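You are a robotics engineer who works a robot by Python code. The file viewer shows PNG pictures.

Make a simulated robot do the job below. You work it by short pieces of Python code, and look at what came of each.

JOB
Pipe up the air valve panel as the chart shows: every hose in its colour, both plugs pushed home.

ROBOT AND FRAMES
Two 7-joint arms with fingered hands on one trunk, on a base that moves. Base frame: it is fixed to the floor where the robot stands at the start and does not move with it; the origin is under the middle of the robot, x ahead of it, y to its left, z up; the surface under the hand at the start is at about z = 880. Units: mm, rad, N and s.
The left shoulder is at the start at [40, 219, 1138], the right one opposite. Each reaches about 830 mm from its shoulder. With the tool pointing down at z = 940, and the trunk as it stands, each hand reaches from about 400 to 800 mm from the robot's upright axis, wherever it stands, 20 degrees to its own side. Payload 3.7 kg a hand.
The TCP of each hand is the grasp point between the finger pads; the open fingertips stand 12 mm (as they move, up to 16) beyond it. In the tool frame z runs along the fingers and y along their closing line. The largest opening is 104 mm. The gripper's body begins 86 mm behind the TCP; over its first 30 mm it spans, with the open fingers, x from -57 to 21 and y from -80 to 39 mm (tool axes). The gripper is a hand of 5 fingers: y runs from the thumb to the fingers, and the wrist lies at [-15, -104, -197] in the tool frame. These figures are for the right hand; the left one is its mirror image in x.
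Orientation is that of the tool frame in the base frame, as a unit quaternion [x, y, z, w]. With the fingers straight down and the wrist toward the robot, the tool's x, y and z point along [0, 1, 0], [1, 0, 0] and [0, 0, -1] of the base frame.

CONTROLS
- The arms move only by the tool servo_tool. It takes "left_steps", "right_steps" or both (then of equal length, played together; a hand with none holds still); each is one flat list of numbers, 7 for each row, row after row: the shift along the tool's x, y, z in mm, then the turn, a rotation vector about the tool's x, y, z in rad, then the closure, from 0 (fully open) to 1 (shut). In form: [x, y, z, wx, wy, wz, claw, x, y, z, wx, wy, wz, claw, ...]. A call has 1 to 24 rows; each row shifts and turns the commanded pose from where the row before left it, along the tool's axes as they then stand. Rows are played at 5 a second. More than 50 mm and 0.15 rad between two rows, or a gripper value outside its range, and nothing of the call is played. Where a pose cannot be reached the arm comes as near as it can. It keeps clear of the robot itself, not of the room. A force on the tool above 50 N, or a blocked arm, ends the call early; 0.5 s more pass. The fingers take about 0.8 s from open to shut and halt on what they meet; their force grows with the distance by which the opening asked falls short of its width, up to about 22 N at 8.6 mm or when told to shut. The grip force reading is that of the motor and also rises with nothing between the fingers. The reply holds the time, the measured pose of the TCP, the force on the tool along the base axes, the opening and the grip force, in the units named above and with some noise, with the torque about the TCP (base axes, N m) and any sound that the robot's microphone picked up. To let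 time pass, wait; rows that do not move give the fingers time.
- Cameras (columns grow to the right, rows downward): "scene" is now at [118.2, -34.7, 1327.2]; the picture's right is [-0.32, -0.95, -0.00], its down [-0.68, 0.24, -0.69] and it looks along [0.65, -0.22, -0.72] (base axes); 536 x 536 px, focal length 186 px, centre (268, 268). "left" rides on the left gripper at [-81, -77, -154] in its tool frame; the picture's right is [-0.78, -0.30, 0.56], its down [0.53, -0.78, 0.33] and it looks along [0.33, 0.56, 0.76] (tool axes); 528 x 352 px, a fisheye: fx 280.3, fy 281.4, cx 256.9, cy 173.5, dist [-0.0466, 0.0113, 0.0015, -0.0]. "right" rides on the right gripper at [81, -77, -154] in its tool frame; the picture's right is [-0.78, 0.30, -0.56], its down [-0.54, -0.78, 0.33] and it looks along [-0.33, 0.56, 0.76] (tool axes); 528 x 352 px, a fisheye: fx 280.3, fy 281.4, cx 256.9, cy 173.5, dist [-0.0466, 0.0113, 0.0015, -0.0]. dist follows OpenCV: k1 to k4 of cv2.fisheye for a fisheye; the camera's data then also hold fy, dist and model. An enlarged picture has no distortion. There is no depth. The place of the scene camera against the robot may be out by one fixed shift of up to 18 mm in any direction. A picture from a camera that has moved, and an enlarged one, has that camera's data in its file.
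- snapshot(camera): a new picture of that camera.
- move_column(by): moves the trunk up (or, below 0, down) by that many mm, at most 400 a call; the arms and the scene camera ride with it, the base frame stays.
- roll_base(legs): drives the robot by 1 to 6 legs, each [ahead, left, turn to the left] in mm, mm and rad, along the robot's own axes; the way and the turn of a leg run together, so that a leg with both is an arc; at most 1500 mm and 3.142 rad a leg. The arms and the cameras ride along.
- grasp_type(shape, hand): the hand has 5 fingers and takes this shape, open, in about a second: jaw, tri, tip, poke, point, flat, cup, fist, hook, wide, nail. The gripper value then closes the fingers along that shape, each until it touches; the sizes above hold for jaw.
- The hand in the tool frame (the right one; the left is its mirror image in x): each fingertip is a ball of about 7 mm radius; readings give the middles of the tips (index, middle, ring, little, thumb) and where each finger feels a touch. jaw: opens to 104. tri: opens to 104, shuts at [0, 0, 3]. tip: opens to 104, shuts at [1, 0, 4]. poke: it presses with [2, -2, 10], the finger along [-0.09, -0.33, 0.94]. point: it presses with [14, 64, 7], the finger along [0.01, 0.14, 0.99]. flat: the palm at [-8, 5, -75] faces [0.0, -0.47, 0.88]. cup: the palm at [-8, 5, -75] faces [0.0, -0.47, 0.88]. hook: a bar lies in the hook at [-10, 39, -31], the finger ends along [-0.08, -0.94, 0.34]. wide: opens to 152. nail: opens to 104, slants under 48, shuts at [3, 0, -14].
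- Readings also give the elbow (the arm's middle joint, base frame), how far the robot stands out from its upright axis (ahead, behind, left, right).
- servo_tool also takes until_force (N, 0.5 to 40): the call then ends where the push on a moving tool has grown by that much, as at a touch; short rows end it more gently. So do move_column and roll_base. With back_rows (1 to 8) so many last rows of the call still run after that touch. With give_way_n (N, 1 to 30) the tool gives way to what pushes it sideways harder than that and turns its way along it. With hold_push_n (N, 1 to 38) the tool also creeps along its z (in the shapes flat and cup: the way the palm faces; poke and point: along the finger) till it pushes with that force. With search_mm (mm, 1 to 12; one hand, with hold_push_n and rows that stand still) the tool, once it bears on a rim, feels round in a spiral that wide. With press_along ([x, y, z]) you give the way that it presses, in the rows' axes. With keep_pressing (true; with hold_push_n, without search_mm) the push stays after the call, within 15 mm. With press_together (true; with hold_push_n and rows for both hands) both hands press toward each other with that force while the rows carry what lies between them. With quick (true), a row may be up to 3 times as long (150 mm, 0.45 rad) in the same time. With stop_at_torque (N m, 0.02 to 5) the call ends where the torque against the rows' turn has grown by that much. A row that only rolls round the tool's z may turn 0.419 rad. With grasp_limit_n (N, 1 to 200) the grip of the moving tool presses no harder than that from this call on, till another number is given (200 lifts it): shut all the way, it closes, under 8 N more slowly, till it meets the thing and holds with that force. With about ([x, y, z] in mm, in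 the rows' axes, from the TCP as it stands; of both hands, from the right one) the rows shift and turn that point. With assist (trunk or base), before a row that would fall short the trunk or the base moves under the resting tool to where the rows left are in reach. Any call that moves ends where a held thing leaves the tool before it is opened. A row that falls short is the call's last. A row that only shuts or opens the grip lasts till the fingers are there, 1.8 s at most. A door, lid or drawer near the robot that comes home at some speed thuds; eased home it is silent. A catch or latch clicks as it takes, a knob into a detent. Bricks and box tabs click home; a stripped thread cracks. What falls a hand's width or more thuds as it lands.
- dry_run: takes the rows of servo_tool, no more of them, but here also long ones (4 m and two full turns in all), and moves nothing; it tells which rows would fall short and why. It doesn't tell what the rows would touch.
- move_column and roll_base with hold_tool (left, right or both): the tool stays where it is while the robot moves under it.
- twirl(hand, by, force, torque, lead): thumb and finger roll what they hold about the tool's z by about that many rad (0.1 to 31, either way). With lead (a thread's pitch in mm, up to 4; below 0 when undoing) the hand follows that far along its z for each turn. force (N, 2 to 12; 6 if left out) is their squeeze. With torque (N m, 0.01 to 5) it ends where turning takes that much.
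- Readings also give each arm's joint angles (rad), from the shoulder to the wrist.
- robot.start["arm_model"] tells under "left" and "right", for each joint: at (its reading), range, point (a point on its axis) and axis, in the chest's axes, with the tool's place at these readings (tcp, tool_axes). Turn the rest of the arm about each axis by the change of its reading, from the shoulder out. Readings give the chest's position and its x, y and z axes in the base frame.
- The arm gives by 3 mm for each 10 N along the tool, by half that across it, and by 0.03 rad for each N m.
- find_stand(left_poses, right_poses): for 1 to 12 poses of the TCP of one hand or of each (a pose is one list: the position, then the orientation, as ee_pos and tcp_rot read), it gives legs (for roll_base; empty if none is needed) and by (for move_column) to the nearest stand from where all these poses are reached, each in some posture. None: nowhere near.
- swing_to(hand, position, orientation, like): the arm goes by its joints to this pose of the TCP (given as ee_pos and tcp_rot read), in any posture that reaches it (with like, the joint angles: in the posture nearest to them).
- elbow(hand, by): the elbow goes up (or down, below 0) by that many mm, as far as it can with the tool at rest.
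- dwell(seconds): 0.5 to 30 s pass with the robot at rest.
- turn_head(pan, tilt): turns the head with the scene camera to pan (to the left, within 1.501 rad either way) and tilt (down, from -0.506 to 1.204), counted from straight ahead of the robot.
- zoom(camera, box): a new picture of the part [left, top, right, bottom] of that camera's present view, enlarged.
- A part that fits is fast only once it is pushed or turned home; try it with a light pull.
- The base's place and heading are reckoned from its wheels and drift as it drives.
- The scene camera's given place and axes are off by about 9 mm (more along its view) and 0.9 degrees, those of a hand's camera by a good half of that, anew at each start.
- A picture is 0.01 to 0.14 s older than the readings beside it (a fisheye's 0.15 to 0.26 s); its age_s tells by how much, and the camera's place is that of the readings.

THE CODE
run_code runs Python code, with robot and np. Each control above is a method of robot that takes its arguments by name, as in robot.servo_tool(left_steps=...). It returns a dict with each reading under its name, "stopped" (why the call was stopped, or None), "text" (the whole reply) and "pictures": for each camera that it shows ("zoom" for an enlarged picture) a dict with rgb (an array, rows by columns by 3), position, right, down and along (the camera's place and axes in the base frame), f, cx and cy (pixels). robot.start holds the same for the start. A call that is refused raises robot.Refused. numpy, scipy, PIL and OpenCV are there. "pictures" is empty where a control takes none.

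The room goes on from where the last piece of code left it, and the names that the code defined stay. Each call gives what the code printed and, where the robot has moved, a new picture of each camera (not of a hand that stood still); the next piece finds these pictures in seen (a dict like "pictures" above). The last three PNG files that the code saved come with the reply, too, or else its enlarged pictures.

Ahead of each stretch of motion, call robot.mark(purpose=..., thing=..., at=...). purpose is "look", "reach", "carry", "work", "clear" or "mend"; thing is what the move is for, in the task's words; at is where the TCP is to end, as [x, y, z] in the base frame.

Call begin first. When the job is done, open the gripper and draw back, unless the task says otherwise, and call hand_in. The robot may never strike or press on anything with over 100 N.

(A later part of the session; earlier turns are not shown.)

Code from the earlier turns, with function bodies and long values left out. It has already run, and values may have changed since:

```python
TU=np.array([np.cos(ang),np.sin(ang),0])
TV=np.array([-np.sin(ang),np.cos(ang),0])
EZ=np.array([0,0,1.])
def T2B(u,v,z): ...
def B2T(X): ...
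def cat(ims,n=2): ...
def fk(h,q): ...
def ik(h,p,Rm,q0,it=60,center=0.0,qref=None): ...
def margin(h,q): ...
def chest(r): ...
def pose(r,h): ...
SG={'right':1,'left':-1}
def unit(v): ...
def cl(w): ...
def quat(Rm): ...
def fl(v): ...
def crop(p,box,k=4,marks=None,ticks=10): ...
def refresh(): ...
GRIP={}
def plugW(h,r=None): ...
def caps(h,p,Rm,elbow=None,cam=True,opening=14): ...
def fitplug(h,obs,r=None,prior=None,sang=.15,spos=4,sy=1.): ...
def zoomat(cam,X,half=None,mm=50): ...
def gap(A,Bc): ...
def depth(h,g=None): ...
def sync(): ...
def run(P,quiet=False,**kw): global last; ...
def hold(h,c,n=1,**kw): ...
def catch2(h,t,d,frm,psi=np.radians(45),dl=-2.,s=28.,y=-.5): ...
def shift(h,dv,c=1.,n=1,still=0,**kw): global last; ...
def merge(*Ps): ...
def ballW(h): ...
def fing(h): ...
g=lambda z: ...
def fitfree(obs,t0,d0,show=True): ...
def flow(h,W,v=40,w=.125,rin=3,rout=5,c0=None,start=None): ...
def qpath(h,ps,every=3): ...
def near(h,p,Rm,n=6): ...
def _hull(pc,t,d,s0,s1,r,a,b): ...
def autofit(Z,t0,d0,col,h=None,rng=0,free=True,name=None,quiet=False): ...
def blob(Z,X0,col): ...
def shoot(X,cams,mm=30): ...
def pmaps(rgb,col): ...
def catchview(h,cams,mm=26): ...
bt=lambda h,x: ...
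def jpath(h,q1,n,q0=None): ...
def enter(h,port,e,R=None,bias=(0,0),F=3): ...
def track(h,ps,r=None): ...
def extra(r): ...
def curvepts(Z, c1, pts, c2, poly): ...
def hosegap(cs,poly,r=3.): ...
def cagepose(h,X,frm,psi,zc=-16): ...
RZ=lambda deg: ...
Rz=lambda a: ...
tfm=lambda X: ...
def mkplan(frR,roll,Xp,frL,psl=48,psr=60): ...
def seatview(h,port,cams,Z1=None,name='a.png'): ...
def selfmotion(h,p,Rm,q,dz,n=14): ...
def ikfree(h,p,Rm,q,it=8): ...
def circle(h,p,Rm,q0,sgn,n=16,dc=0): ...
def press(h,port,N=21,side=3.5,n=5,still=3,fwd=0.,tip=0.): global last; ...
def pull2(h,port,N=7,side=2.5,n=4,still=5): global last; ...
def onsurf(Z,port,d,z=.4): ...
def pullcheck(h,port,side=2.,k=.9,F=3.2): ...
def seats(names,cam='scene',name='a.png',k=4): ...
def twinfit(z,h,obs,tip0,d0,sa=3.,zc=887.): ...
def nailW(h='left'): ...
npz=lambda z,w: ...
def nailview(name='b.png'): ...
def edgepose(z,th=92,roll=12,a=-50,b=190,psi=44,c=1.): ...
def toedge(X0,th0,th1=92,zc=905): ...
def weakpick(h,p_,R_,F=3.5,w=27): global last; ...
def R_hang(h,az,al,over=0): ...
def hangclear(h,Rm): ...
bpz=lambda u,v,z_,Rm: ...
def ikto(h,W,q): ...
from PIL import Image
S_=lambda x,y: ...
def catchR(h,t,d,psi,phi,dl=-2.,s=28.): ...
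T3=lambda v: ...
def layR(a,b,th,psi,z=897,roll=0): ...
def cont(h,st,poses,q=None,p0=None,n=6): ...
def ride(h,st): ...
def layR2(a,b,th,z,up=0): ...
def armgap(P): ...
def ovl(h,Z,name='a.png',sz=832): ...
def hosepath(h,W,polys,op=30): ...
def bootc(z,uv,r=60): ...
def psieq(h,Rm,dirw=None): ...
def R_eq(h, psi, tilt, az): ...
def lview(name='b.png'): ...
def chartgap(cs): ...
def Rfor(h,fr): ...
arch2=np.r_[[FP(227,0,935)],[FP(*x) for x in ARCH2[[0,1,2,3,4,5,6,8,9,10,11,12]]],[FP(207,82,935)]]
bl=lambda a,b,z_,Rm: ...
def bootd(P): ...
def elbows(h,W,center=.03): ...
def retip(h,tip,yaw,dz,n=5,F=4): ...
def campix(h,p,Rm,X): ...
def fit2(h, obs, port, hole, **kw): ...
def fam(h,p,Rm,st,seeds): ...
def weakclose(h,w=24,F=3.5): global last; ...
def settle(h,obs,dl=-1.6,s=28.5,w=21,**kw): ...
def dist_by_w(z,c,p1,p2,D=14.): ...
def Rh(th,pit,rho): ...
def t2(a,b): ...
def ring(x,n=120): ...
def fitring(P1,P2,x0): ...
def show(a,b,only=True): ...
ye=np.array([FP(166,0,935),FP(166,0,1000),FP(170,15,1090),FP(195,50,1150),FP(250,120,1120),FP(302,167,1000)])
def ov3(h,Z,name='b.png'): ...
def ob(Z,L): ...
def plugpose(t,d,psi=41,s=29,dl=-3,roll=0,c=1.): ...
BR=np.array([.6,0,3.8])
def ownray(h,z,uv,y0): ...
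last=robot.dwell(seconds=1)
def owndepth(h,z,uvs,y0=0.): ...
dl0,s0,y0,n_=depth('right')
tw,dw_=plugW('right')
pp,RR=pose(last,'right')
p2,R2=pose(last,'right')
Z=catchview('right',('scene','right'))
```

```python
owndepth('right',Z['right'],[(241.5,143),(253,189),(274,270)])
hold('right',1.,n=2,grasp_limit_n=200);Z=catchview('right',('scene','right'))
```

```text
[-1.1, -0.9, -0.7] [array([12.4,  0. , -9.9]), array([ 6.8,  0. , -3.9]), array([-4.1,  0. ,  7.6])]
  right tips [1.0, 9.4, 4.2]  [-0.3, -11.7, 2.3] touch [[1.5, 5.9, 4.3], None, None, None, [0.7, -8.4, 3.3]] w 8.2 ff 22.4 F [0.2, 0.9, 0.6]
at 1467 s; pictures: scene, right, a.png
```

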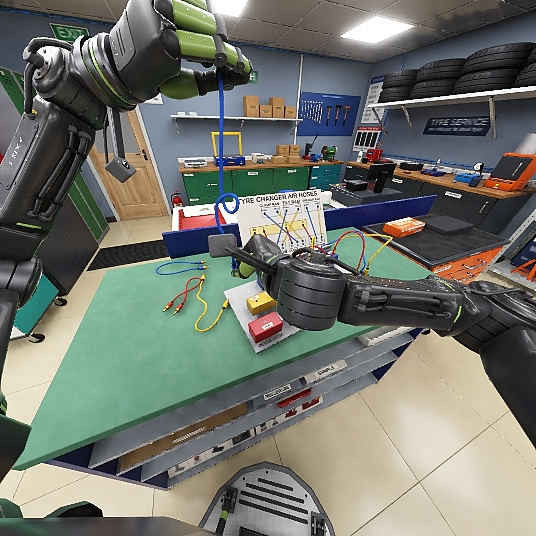

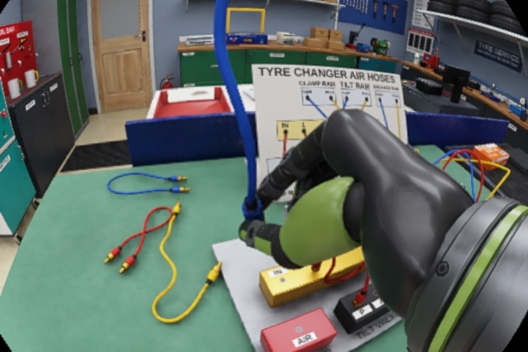

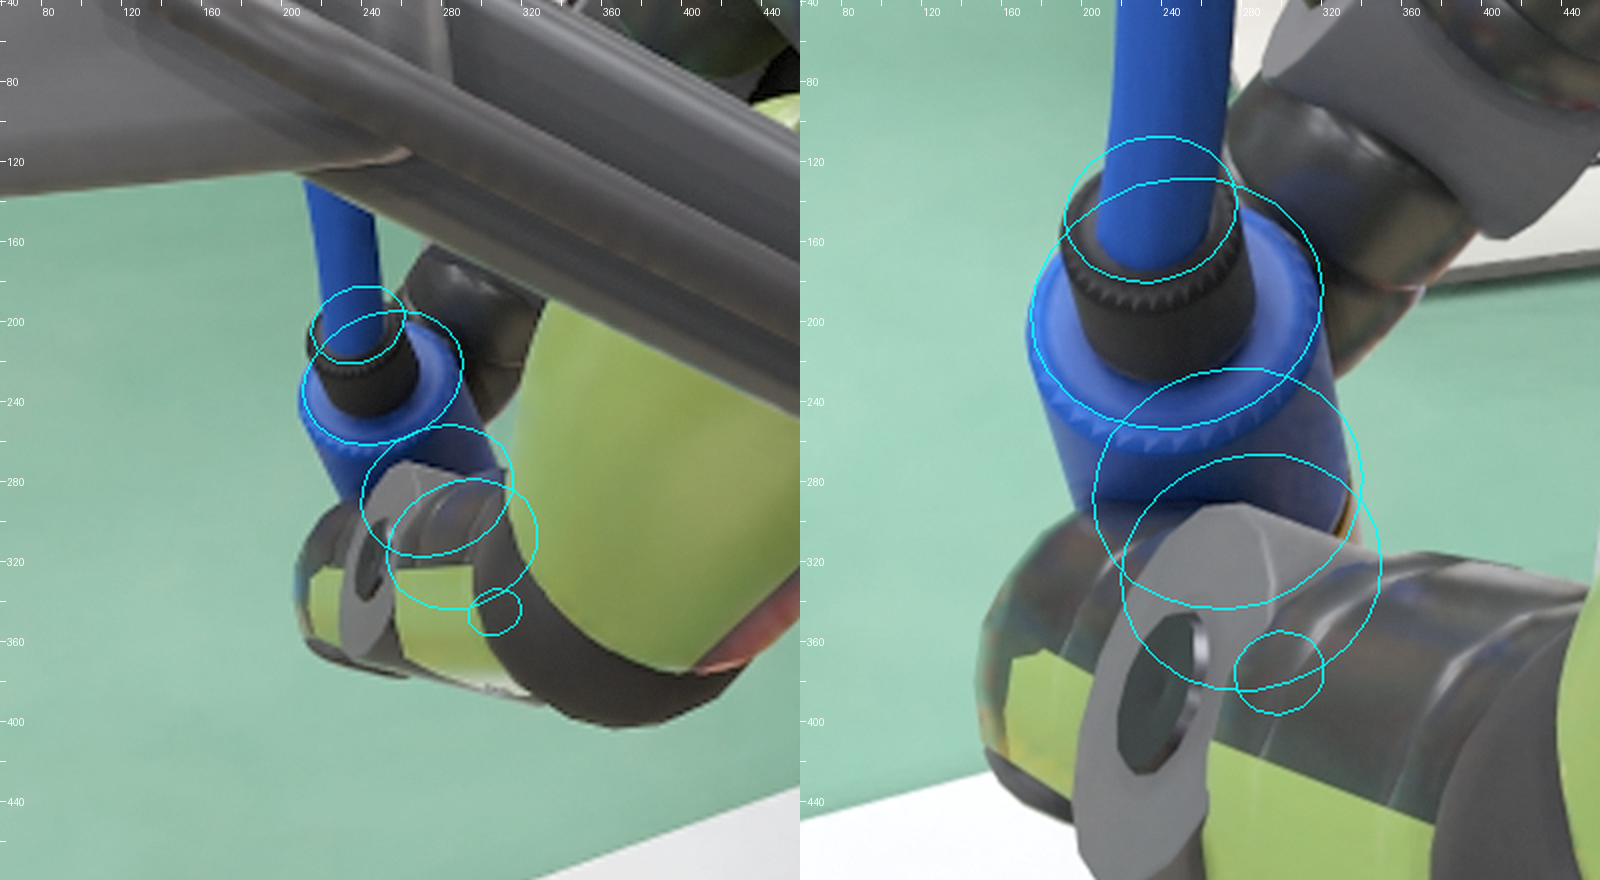

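```python
fitplug('right',[(Z['right'],'right',47,(236,157)),(Z['right'],'right',40,(245,203)),(Z['right'],'right',22.5,(268,282)),(Z['scene'],'scene',47,(237,210)),(Z['scene'],'scene',40,(248,235))],sy=.7,spos=3,sang=.1);depth('right')
c,Cm=chest(last);pl,Rl=pose(last,'left');pr,Rr_=pose(last,'right');print(np.round(last['right_joint angles'],2))
RhR=R_eq('right',34,26,128);pH=T2B(555,135,1392)-RhR@BR
q1,e,er=ik('right',Cm.T@(pH-c),Cm.T@RhR,np.array([1.2,.1,-.7,1.4,.3,1.,.2]),it=80,center=0.);print(q1.round(2),e)
J=jpath('right',q1,8);print([B2T(a+b@BR).round().astype(int).tolist() for a,b,_ in J]);print([T3(-b@GRIP['right'][1]).round(1).tolist() for a,b,_ in J]);print([psieq('right',b) for a,b,_ in J])
br=lambda u,v,z_,Rm:(T2B(u,v,z_)-Rm@BR,Rm,1.)
posR=[(470,128,1160),(505,135,1190),(535,138,1222),(555,138,1256),(565,137,1292),(566,136,1328),(562,135,1362),(555,135,1392)]
WR=flow('right',[br(*x,b) for x,(a,b,_) in zip(posR,J)],v=25,w=.115,rin=2,rout=5)
WL=flow('left',[(T2B(420,115,1370),Rl,1.),(T2B(395,120,1275),Rl,1.),(T2B(420,120,1200),Rl,1.),(T2B(455,120,1185),Rl,1.)],v=14,rin=2,rout=5)
P=merge({'left':WL},{'right':WR});print(len(WL),len(WR));track('right',P['right']);track('left',P['left']);print(armgap(P));elbows('left',P['left'],.03)
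print([round(np.linalg.norm((L_[0]+L_[1]@np.array([-8,-3,-28])-25*EZ)-(R_[0]+R_[1]@(GRIP['right'][0]-77*GRIP['right'][1])))+55) for L_,R_ in zip(P['left'],P['right'])])
hosepath('right',P['right'][::3],[ye,arch2],op=14)
```

```text
right tip [-20.3  -1.   25.1] centre [ 0.5 -1.3  3.5] y0 -1.2 psi 43.9 side 0.6 res/sigma [-0.4  0.2 -0.2 -0.4 -0.   0.3  0.1  0.3  0.2 -0.5]
   right depth offset -0.3 (+ is outward), grip 29.8 from tip, y -1.3
[ 1.5  0.2 -1.3  2.1  0.5 -1.4  1.9]
[ 1.2  0.1 -0.7  1.1  0.2  1.2  0.1] 1.7103211594191318e-05
[[403, 150, 1178], [388, 173, 1227], [389, 188, 1278], [404, 195, 1324], [432, 193, 1361], [469, 182, 1387], [511, 163, 1398], [555, 135, 1392]]
[[-0.2, -0.5, 0.8], [-0.1, -0.7, 0.7], [-0.1, -0.9, 0.5], [-0.0, -1.0, 0.2], [-0.1, -1.0, -0.2], [-0.1, -0.9, -0.5], [-0.2, -0.6, -0.7], [-0.3, -0.3, -0.9]]
[(-138, 0.86), (-138, 0.71), (-142, 0.49), (-162, 0.21), (81, 0.19), (55, 0.48), (44, 0.73), (34, 0.9)]
25 27
  track right end [ 1.15 -0.02 -0.58  1.13  0.03  1.17  0.19] min margin 0.37 maxerr 0.0 elbow over table z 9999
  track left end [ 0.79  1.1  -0.65  1.89 -0.19  0.94  0.55] min margin 0.60 maxerr 0.0 elbow over table z 1085
[162, 166, 167, 161, 160, 160, 157, 155, 151, 145, 142, 141, 143, 148, 152, 155, 159, 165, 173, 174, 157, 137, 118, 103, 92, 87, 85]
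[[  76   48   21   -2  -22  -34  -33  -21   -2]
 [ 132  122  108   92   76   64   61   67   77]
 [1194 1176 1159 1145 1135 1129 1116 1100 1088]]
[273, 260, 245, 232, 223, 218, 216, 218, 221, 226, 232, 239, 245, 252, 257, 261, 265, 269, 273, 277, 281, 283, 283, 283, 283, 283, 283]
[[ 164  136  121  124  125  114   91   61   41]
 [ 179  153  149  147  137  123   99   79   70]
 [1106 1101 1095 1071 1030 1000  987  992 1007]]
at 1467 s; pictures: none, as the robot has not moved
```

```python
WL=flow('left',[(T2B(420,115,1370),Rl,1.),(T2B(395,118,1285),Rl,1.),(T2B(420,116,1222),Rl,1.),(T2B(455,112,1208),Rl,1.)],v=13,rin=2,rout=5)
P=merge({'left':WL},{'right':WR});print(len(P['left']),min(armgap(P)))
robot.mark(purpose='mend',thing='blue hose: right hand holds it up so the left can take its plug anew',at=fl(P['right'][-1][0]))
run(P);fing('left');fing('right');print(B2T(np.array(last['left_elbow'])),np.round(last['right_joint angles'],2));refresh()
z=zoomat('scene',T2B(480,115,1270),mm=190);Image.fromarray(g(z)['rgb']).resize((1000,1000),Image.LANCZOS).save('a.png')
X=plugW('right')[0]-25*plugW('right')[1];Zr={k:zoomat(k,X,mm=32) for k in('scene','right')};ov3('right',Zr)
```

```text
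27 87
   left err [ 1.2  1.4 -1.6] rot 0.004
   right err [-0.3 -1.3 -0.7] rot 0.006
  left tips [-1.5, 3.4, 1.5]  [-5.0, -4.9, 0.5] touch [None, None, None, None, [0.6, -8.1, -21.1]] w 3.4 ff 22.5 F [0.8, 0.2, 0.0]
  right tips [1.0, 9.4, 4.2]  [2.1, -11.8, 2.0] touch [[1.3, 6.4, 4.3], None, None, None, [2.1, -7.1, 3.3]] w 8.0 ff 21.8 F [0.0, 0.8, -0.6]
[   1.4   79.6 1098.6] [ 1.1 -0.  -0.6  1.1 -0.   1.1  0.2]
at 1474 s; pictures: scene, right, left, a.png, b.png
```

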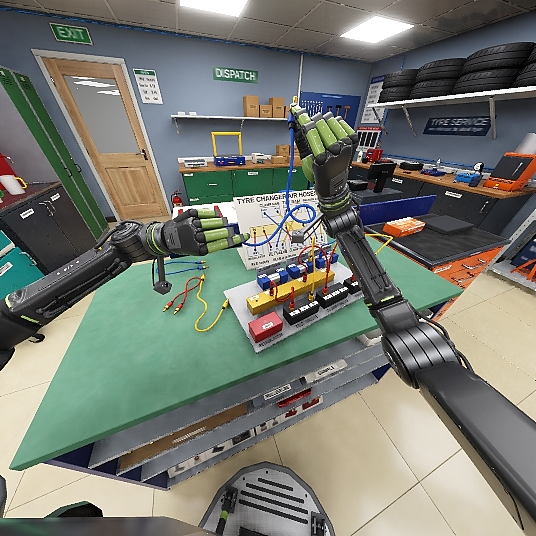

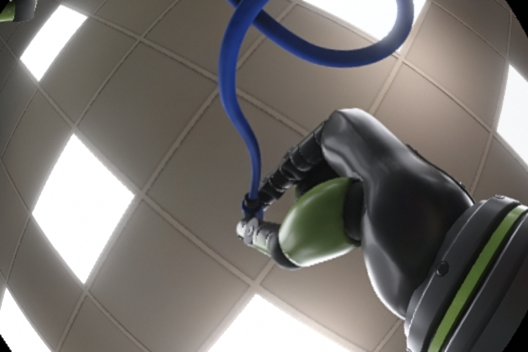

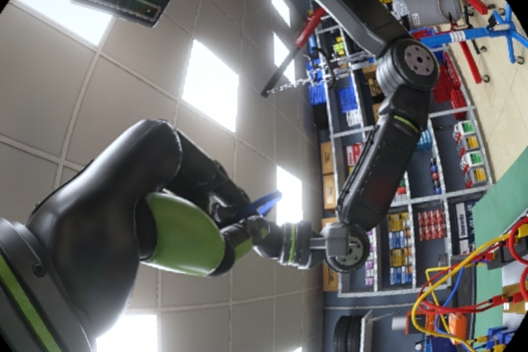

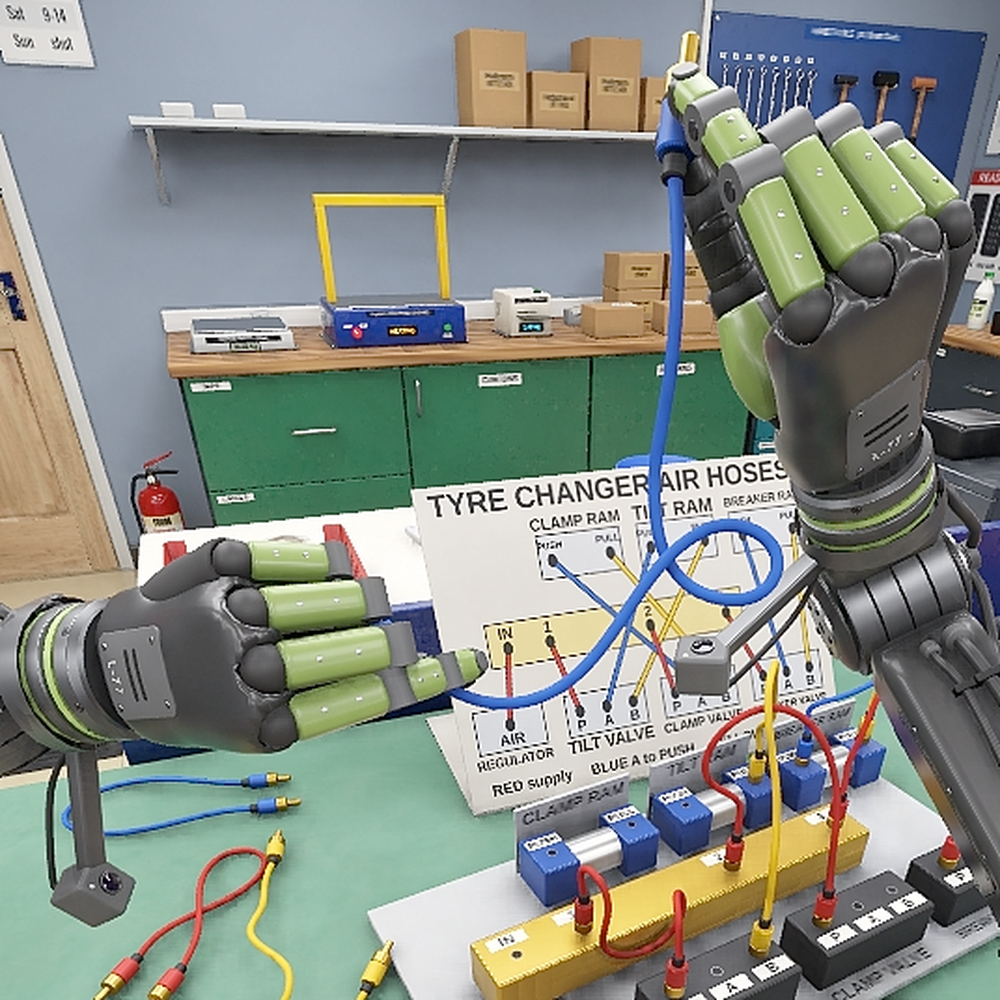

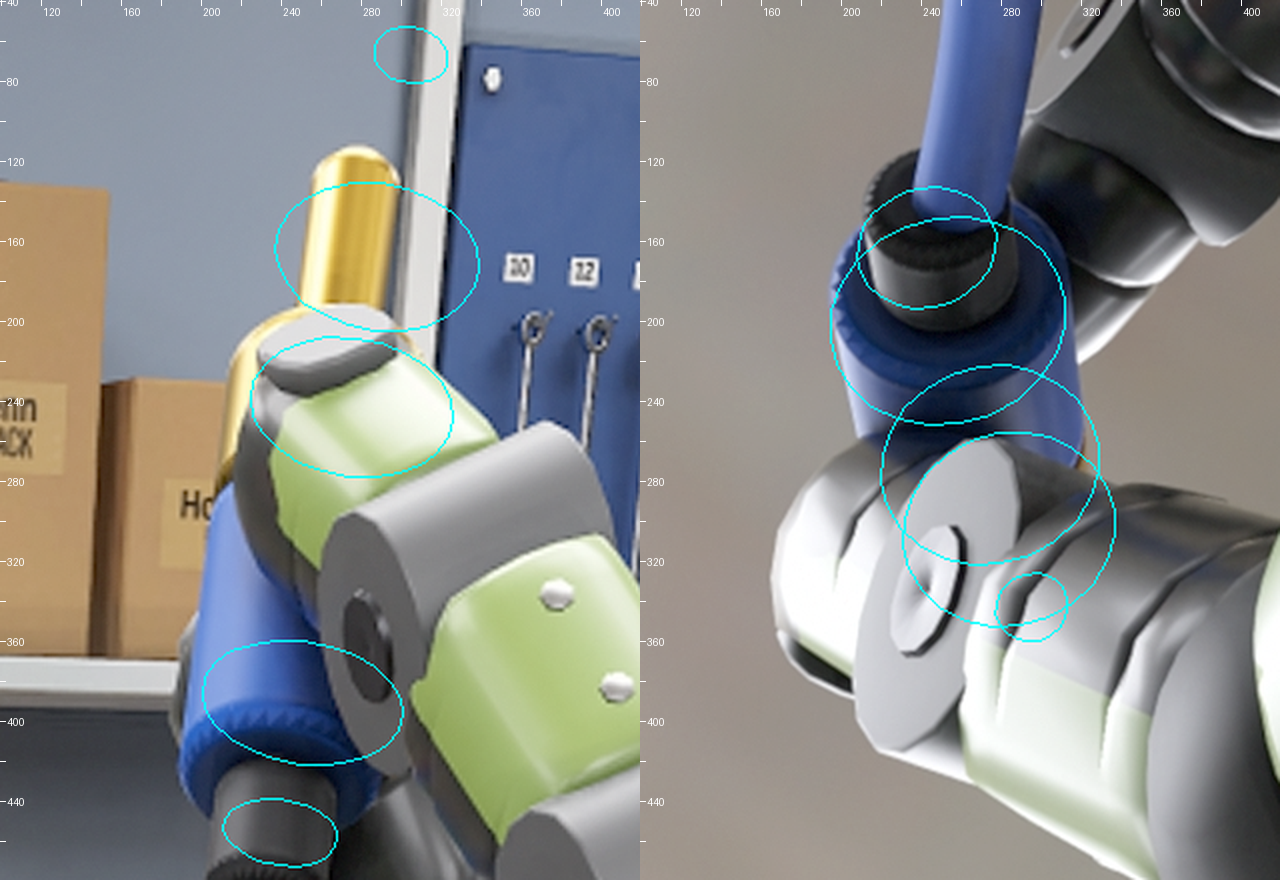

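```python
c,Cm=chest(last);pl,Rl=pose(last,'left')
RhR2=R_eq('right',41,13,128);Wr=flow('right',[br(545,140,1385,RhR2)],v=12,w=.06,rin=2,rout=3);track('right',Wr);hosepath('right',Wr[::2],[ye,arch2],op=14);print(B2T(Wr[-1][0]+RhR2@np.array([81,-77,-154])))
Wl=[(pl+(T2B(470,118,1190)-pl)*f,Rl,1.) for f in np.arange(1,len(Wr)+1)/len(Wr)]
pe=Wl[-1][0];Wl+=[(pe,Rl,cl(25)),(pe,Rl,cl(50)),(pe,Rl,cl(62)),(pe-6*TU+3*EZ,Rl,cl(62))]+flow('left',[(pe-55*TU+22*EZ,Rl,cl(55))],v=14,start=(pe-6*TU+3*EZ,Rl),c0=cl(62),rin=1,rout=3)
Wr+=[Wr[-1]]*(len(Wl)-len(Wr));P={'left':Wl,'right':Wr};print(len(Wl),min(armgap(P)))
robot.mark(purpose='mend',thing='blue hose: let the slipped plug hang free',at=fl(Wl[-1][0]))
run(P);robot.dwell(seconds=1.5);sync();fing('left');fing('right')
z=zoomat('scene',T2B(490,125,1220),mm=200);Image.fromarray(g(z)['rgb']).resize((1000,1000),Image.LANCZOS).save('a.png')
```

```text
track right end [ 1.21  0.07 -0.65  1.15 -0.1   1.15 -0.02] min margin 0.39 maxerr 0.0 elbow over table z 9999
[[  40   44   50   56   59]
 [  71   76   83   90   92]
 [1017 1022 1028 1032 1034]]
[ 601.1  142.8 1200.2]
19 86
   left err [-1.4 -1.8  0.3] rot 0.001
   right err [ 0.9 -0.3 -1.5] rot 0.004
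  left tips [0.5, 35.1, 4.0]  [0.4, -35.7, 2.7] touch None w 56.2 ff 0.1 F [0.0, -0.3, 0.6]
  right tips [1.0, 9.4, 4.2]  [0.7, -12.2, 2.1] touch [[0.8, 5.9, 3.9], None, None, None, [1.1, -7.3, 3.1]] w 7.5 ff 21.9 F [0.0, -0.5, -0.6]
at 1485 s; pictures: scene, right, left, a.png
```

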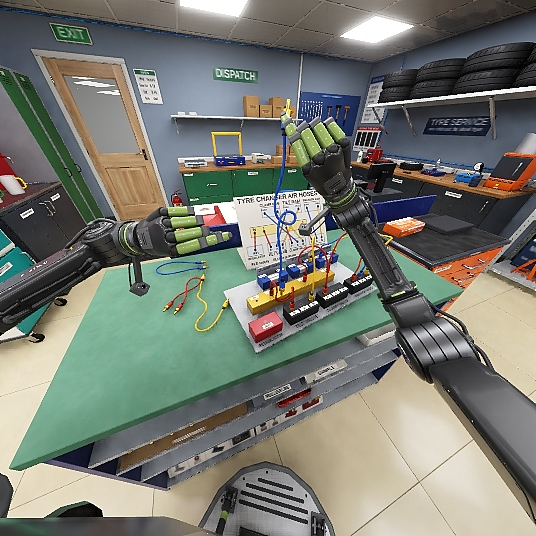

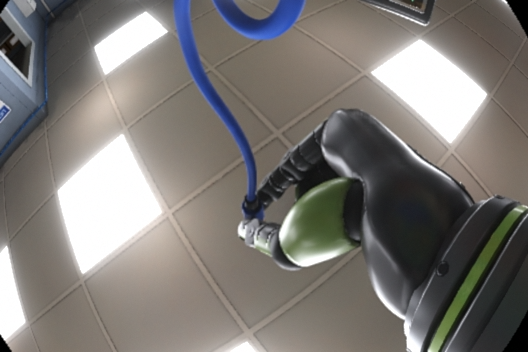

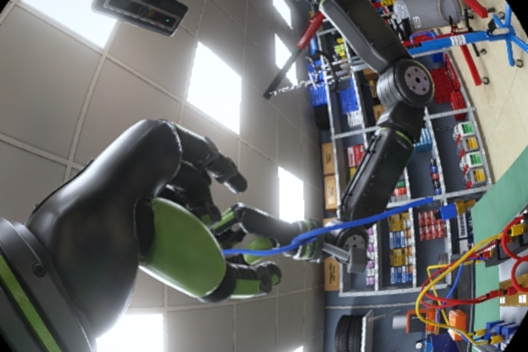

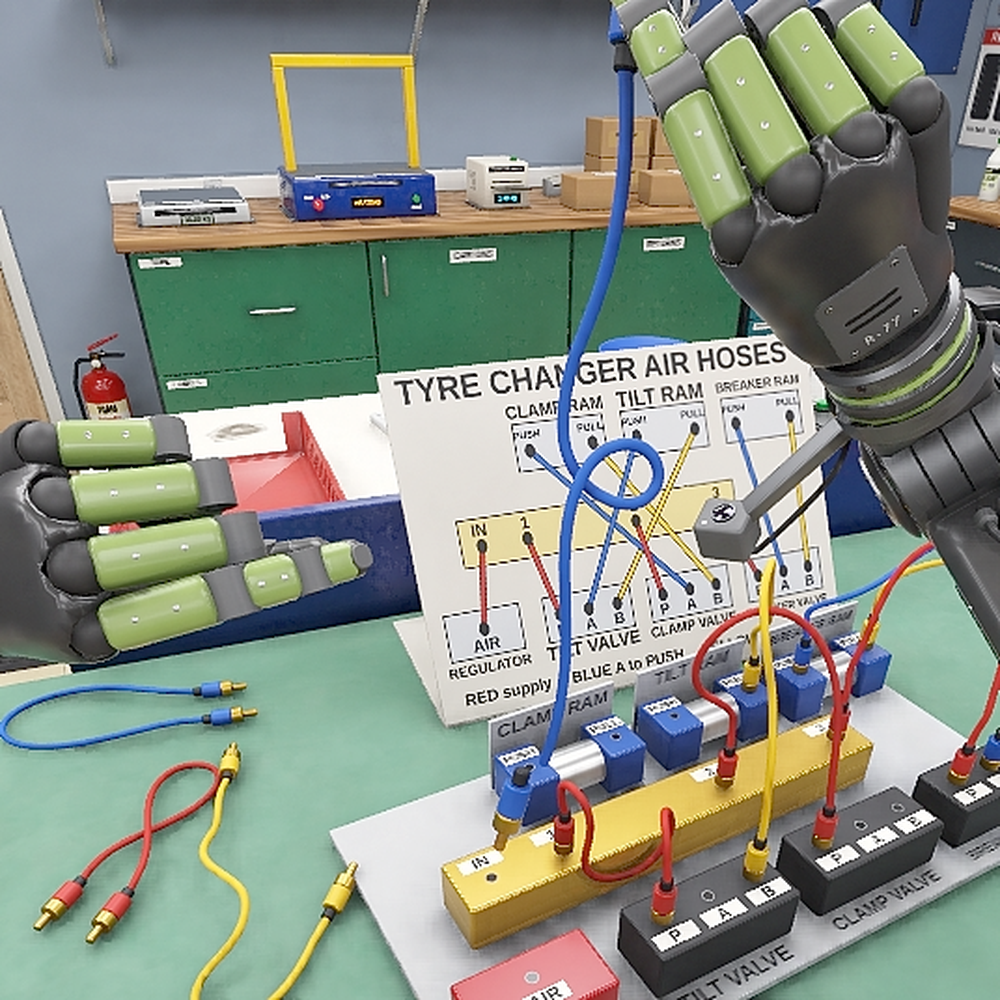

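```python
h='left';refresh();X=T2B(520,115,1070);Z={k:zoomat(k,X,mm=70) for k in('scene','left')}
cat([crop(Z[k],(0,0,520,520),2,ticks=20) for k in Z],2).resize((1872,936)).save('a.png')
c,Cm=chest(last);print(np.round(last['left_joint angles'],2))
pc_,Rc_l,nc_=catch2('left',T2B(520,115,1045),-EZ,-100,np.radians(33),dl=-1.2,s=29);pre=pc_-90*nc_+15*EZ
for seed in([1.1,.8,-1.1,2.,.5,-1.2,1.9],[1.3,1.,-1.2,2.,.7,-1.2,1.8]):
    q1,e,er=ik(h,Cm.T@(pre-c),Cm.T@Rc_l,np.array(seed),it=80,center=0.);print(q1.round(2),round(e,1),round(margin(h,q1),2),B2T(c+Cm@fk(h,q1)[2][3]).round())
    J=jpath(h,q1,8);print([B2T(a).round().astype(int).tolist() for a,b,_ in J]);hosepath(h,J,[np.array([T2B(535,120,1370),T2B(520,115,1040)])],op=40);print(armgap({h:J}))
```

```text
[ 0.8  1.2 -0.6  1.9 -0.1  1.   0.6]
[ 1.3  1.  -0.9  2.5  1.  -1.7  2. ] 0.0 0.04 [  55.  123. 1139.]
[[444, 135, 1245], [467, 154, 1262], [485, 167, 1262], [497, 172, 1244], [501, 168, 1212], [494, 155, 1172], [470, 137, 1129], [429, 118, 1092]]
[[  67   50   49   48   36   30   45   83]
 [1060 1060 1064 1064 1061 1060 1064 1072]]
[125, 106, 94, 93, 79, 79, 113, 135]
[ 1.4  1.  -1.1  2.5  1.  -1.6  2. ] 0.0 0.04 [  45.  121. 1164.]
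[[444, 133, 1244], [468, 148, 1261], [486, 159, 1261], [499, 163, 1244], [504, 159, 1213], [496, 148, 1172], [472, 133, 1129], [429, 118, 1092]]
[[  67   47   42   40   28   25   45   83]
 [1061 1063 1072 1080 1080 1081 1084 1092]]
[124, 105, 91, 90, 74, 75, 111, 135]
at 1492 s; pictures: a.png
```

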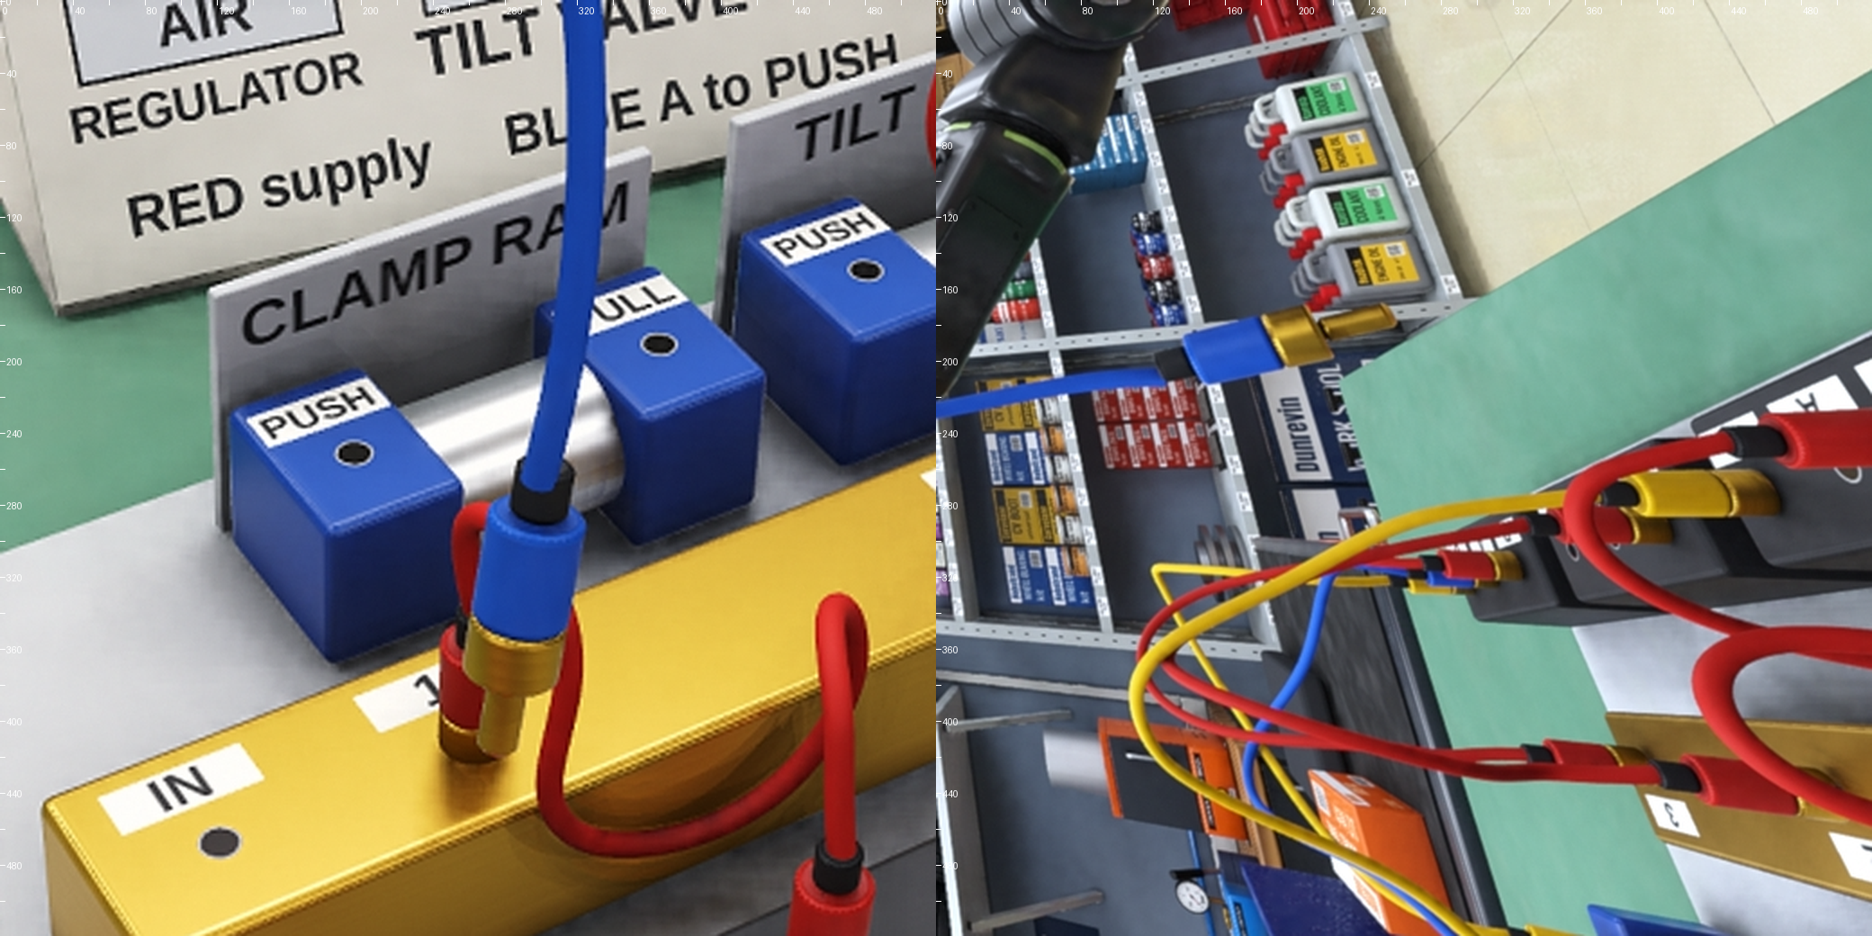

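```python
t,d=fitfree([(Z['scene'],'scene',0,(277,413),.4),(Z['scene'],'scene',47,(302.5,263),.4),(Z['left'],'left',0,(254,176),.4),(Z['left'],'left',47,(121,204),.4)],T2B(520,110,1040),-EZ);print(B2T(t),T3(d),B2T(ballW('right')))
for du,dv,dz in((0,0,0),(0,60,20),(15,90,35),(0,110,45)):
  WrT=br(545+du,140+dv,1385+dz,RhR2);Wr=flow('right',[WrT],v=12);print(du,dv,dz);track('right',Wr);hosepath('right',Wr[-1:],[ye,arch2],op=14)
  for frm in(-100,-112):
    pc_,Rc_l,nc_=catch2('left',t+du*TU+dv*TV+dz*EZ,d,frm,np.radians(34),dl=-1.2,s=29);o=[]
    for pp_ in(pc_-65*nc_+5*EZ,pc_):
        q1,e,er=ik(h,Cm.T@(pp_-c),Cm.T@Rc_l,np.array([1.1,.8,-1.1,2.,.5,-1.2,1.9]),it=80,center=0.);o.append((q1.round(1).tolist(),round(margin(h,q1),2)))
    print('   ',frm,o,round(gap(caps('left',pc_,Rc_l),caps('right',*WrT[:2]))[0]))
```

```text
tip [  14.3  -12.6 1039.3] dir [-0.2 -0.1 -1. ] res [-0.5  2.  -0.3 -0.6 -3.   2.6  2.7 -1.4]
[ 514.6   97.3 1039.3] [-0.2 -0.1 -1. ] [ 546.1  139.8 1383.5]
0 0 0
  track right end [ 1.2   0.06 -0.62  1.15 -0.13  1.16 -0.  ] min margin 0.45 maxerr 0.0 elbow over table z 9999
[[  59]
 [  92]
 [1031]]
    -100 [([1.4, 0.8, -1.0, 2.3, 1.1, -1.9, 2.0], np.float64(0.11)), ([1.4, 0.6, -1.1, 2.2, 0.9, -1.9, 2.0], np.float64(0.1))] 32
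    -112 [([1.4, 0.9, -1.0, 2.3, 1.2, -1.6, 1.8], np.float64(0.26)), ([1.4, 0.7, -1.1, 2.2, 1.1, -1.7, 1.8], np.float64(0.33))] 42
0 60 20
  track right end [ 1.43 -0.11 -0.66  0.63 -0.08  1.39 -0.06] min margin 0.29 maxerr 0.0 elbow over table z 9999
[[  46]
 [  93]
 [1104]]
    -100 [([1.4, 0.8, -1.0, 2.1, 1.1, -1.8, 1.8], np.float64(0.24)), ([1.4, 0.6, -1.1, 2.0, 1.0, -1.8, 1.9], np.float64(0.23))] 32
    -112 [([1.4, 0.9, -1.0, 2.0, 1.2, -1.6, 1.6], np.float64(0.46)), ([1.4, 0.7, -1.1, 2.0, 1.1, -1.6, 1.6], np.float64(0.42))] 42
15 90 35
  track right end [ 1.51 -0.15 -0.63  0.46 -0.1   1.45 -0.04] min margin 0.20 maxerr 20.9 elbow over table z 9999
[[  55]
 [ 103]
 [1130]]
    -100 [([1.5, 0.8, -1.0, 2.0, 1.1, -1.7, 1.7], np.float64(0.27)), ([1.5, 0.6, -1.1, 1.9, 1.0, -1.7, 1.8], np.float64(0.28))] 32
    -112 [([1.5, 0.9, -1.0, 1.9, 1.2, -1.5, 1.5], np.float64(0.47)), ([1.5, 0.7, -1.1, 1.8, 1.1, -1.6, 1.6], np.float64(0.45))] 42
0 110 45
  track right end [ 1.68 -0.29 -0.59  0.06 -0.11  1.63 -0.08] min margin 0.03 maxerr 29.7 elbow over table z 9999
[[  56]
 [ 105]
 [1133]]
    -100 [([1.5, 0.8, -1.0, 1.9, 1.1, -1.7, 1.7], np.float64(0.3)), ([1.5, 0.7, -1.1, 1.8, 1.0, -1.7, 1.7], np.float64(0.31))] 32
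    -112 [([1.5, 0.9, -1.0, 1.8, 1.3, -1.5, 1.4], np.float64(0.48)), ([1.5, 0.7, -1.1, 1.8, 1.2, -1.5, 1.5], np.float64(0.47))] 42
at 1492 s; pictures: none, as the robot has not moved
```

```python
pc_,Rc_l,nc_=catch2('left',t,unit(d-EZ),-116,np.radians(34),dl=-1.2,s=29);pre=pc_-72*nc_+6*EZ
q1,e,er=ik(h,Cm.T@(pre-c),Cm.T@Rc_l,np.array([1.3,.9,-1.,2.2,1.1,-1.5,1.7]),it=80,center=0.);print(q1.round(2),round(margin(h,q1),2),B2T(c+Cm@fk(h,q1)[2][3]).round())
J=jpath(h,q1,10);print([B2T(a).round().astype(int).tolist() for a,b,_ in J]);hl=np.array([T2B(540,130,1370),T2B(530,110,1220),T2B(518,100,1040)]);hosepath(h,J,[hl],op=55);print(armgap({h:J}))
```

```text
[ 1.3  1.  -0.9  2.3  1.2 -1.4  1.6] 0.2 [  46.  119. 1140.]
[[435, 136, 1241], [453, 156, 1260], [467, 174, 1267], [480, 189, 1261], [491, 196, 1244], [498, 195, 1218], [499, 186, 1185], [493, 169, 1149], [476, 147, 1113], [448, 122, 1081]]
[[  78   64   62   70   80   70   56   45   47   68]
 [1060 1057 1059 1065 1075 1083 1088 1092 1097 1097]]
[134, 120, 107, 105, 106, 92, 82, 87, 115, 122]
at 1492 s; pictures: none, as the robot has not moved
```

```python
robot.mark(purpose='reach',thing='hanging plug of the blue hose for tilt ram PUSH',at=fl(pc_))
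last=robot.swing_to(hand='left',position=fl(pre),orientation=quat(Rc_l),like=[float(x) for x in q1]);print(last['stopped'],extra(last));sync()
print(np.round(last['left_joint angles'],2),B2T(np.array(last['left_elbow'])));fing('right')
X=t+24*EZ;Z={k:zoomat(k,X,mm=45) for k in('scene','left')}
cat([crop(Z[k],(0,0,520,520),2,ticks=20) for k in Z],2).resize((1872,936)).save('a.png')
```

```text
None []
[ 1.3  1.  -0.9  2.3  1.2 -1.5  1.6] [  49.1  113.2 1134.4]
  right tips [1.0, 9.4, 4.2]  [-1.6, -11.8, 1.9] touch [[0.0, 6.2, 3.8], None, None, None, [-0.5, -7.5, 2.8]] w 7.4 ff 21.8 F [0.8, -0.5, 0.0]
at 1496 s; pictures: scene, left, a.png
```

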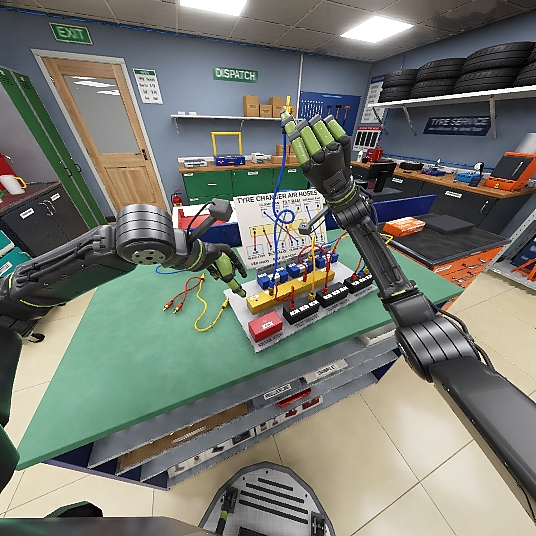

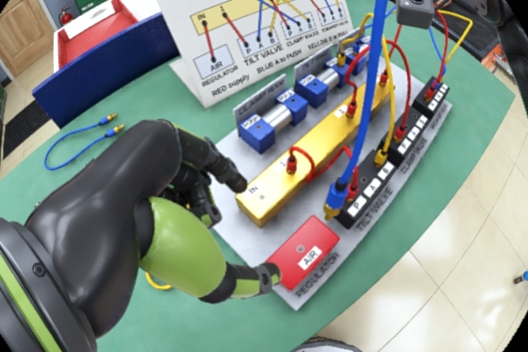

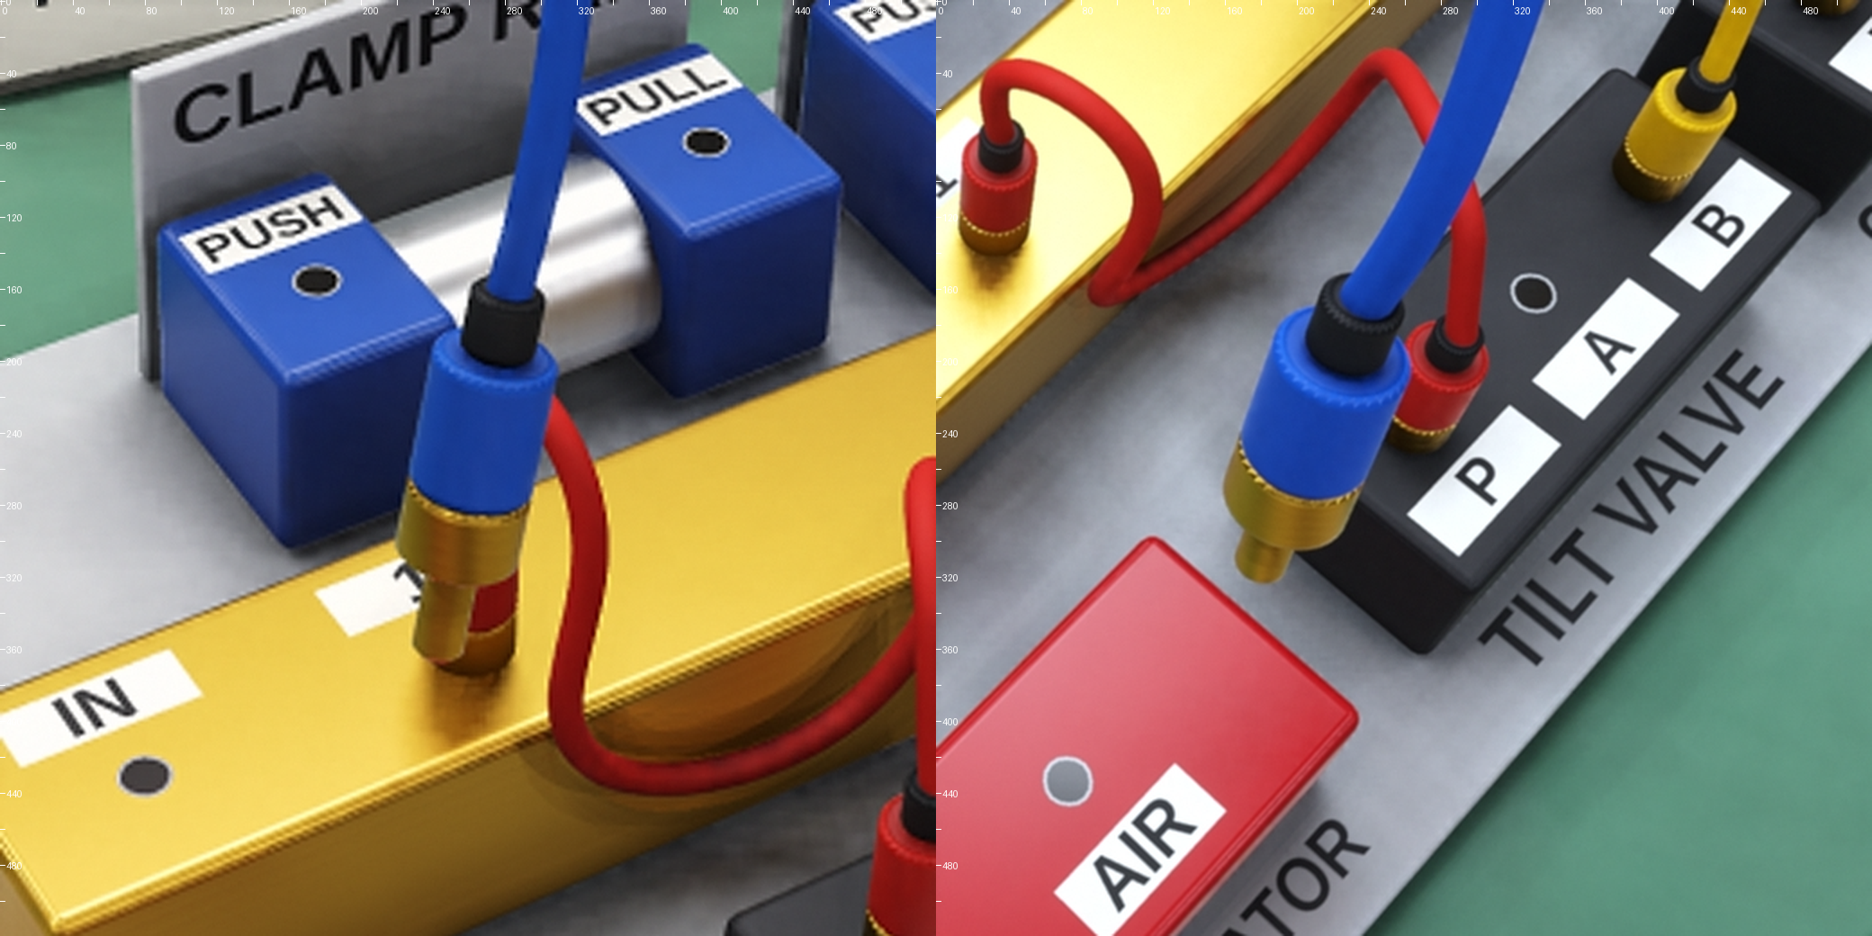

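```python
t,d=fitfree([(Z['scene'],'scene',0,(245,358),.4),(Z['scene'],'scene',47,(281.5,165.5),.4),(Z['left'],'left',0,(181,314),.4),(Z['left'],'left',47,(238,168.5),.4)],t,d);print(B2T(t),T3(d))
p1,R1,n1=catch2('left',t,d,-116,np.radians(35),dl=-.5,s=29);c,Cm=chest(last);print(np.degrees(np.arcsin(-R1[2,2])))
W=flow(h,[(p1-32*n1+1*EZ,R1,cl(32)),(p1-1*n1,R1,cl(26))],v=15,w=.08,rin=2,rout=5);track(h,W);print(min(armgap({h:W})))
run({h:W+[W[-1]]});p,Rm=pose(last,h);GRIP[h]=(Rm.T@(t-p),Rm.T@d);depth(h);print(B2T(np.array(last['left_elbow'])))
Z=catchview(h,('scene','left'))
```

```text
tip [   7.   -10.6 1040.8] dir [-0.2 -0.1 -1. ] res [-2.1  3.2 -2.  -0.7  1.3 -2.7  2.1 -0.7]
[ 507.1   98.2 1040.8] [-0.2 -0.1 -1. ]
61.95084295247819
  track left end [ 1.41  0.73 -1.09  2.14  1.15 -1.59  1.76] min margin 0.22 maxerr 0.0 elbow over table z 1135
48
   left err [ 1.5 -0.1  0.3] rot 0.006
   left depth offset -0.8 (+ is outward), grip 29.6 from tip, y -0.9
[ 140.4  141.6 1136.3]
  left tips [0.3, 19.5, 4.1]  [0.5, -20.7, 3.0] touch None w 24.3 ff 0.0 F [-0.5, -0.8, 0.1]
at 1501 s; pictures: scene, left, a.png
```

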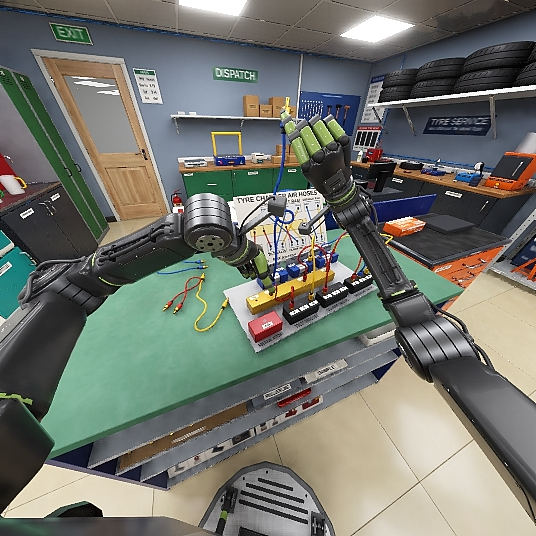

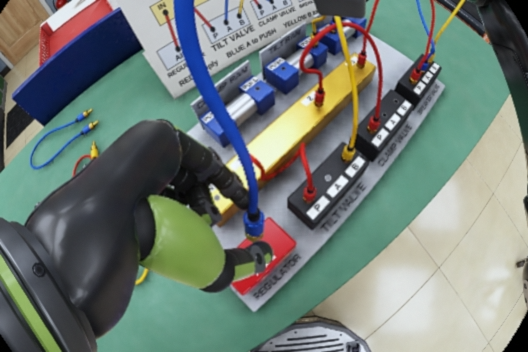

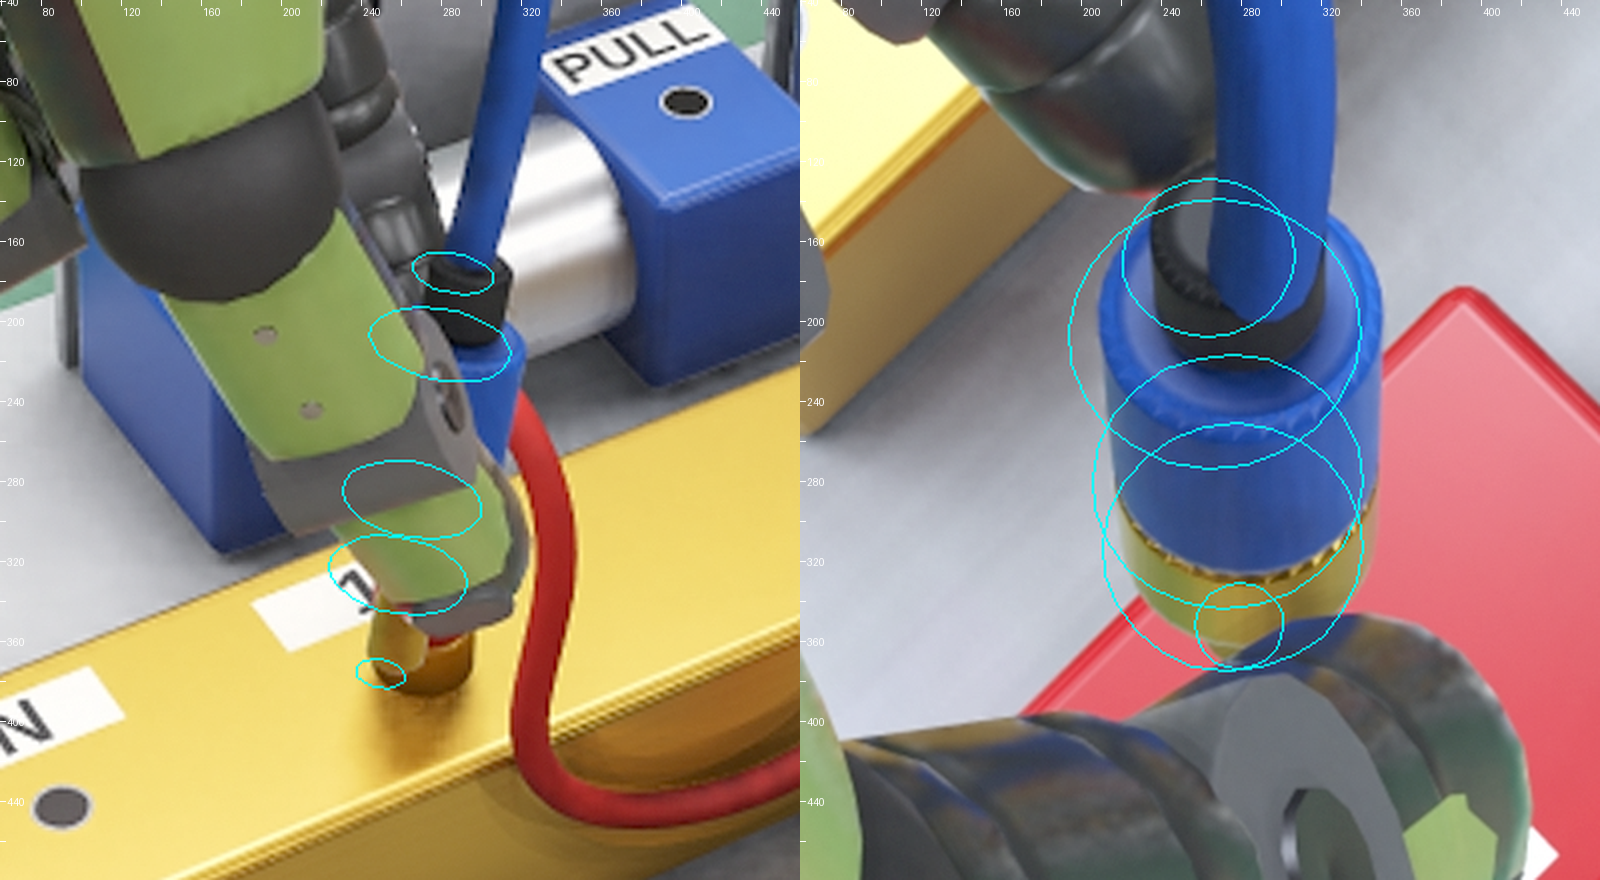

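```python
last=robot.dwell(seconds=3);sync();Za=catchview(h,('scene','left'));last=robot.dwell(seconds=.5);sync();Z=catchview(h,('scene','left'))
print(bootc(Za['left'],(275,165),70),bootc(Z['left'],(275,165),70));fing('right')
```

```text
left tips [0.3, 19.5, 4.1]  [0.5, -20.7, 3.0] touch None w 24.3 ff 0.0 F [-1.0, -0.1, 0.3]
  left tips [0.3, 19.5, 4.1]  [0.5, -20.7, 3.0] touch None w 24.3 ff 0.0 F [-0.4, 0.6, -0.8]
[275.9 170.9] [275.9 171.3]
  right tips [1.0, 9.4, 4.2]  [0.8, -11.6, 1.8] touch [[1.0, 6.2, 3.5], None, None, None, [1.5, -7.0, 2.2]] w 7.8 ff 21.2 F [0.6, 0.3, -0.7]
at 1505 s; pictures: scene, a.png
```

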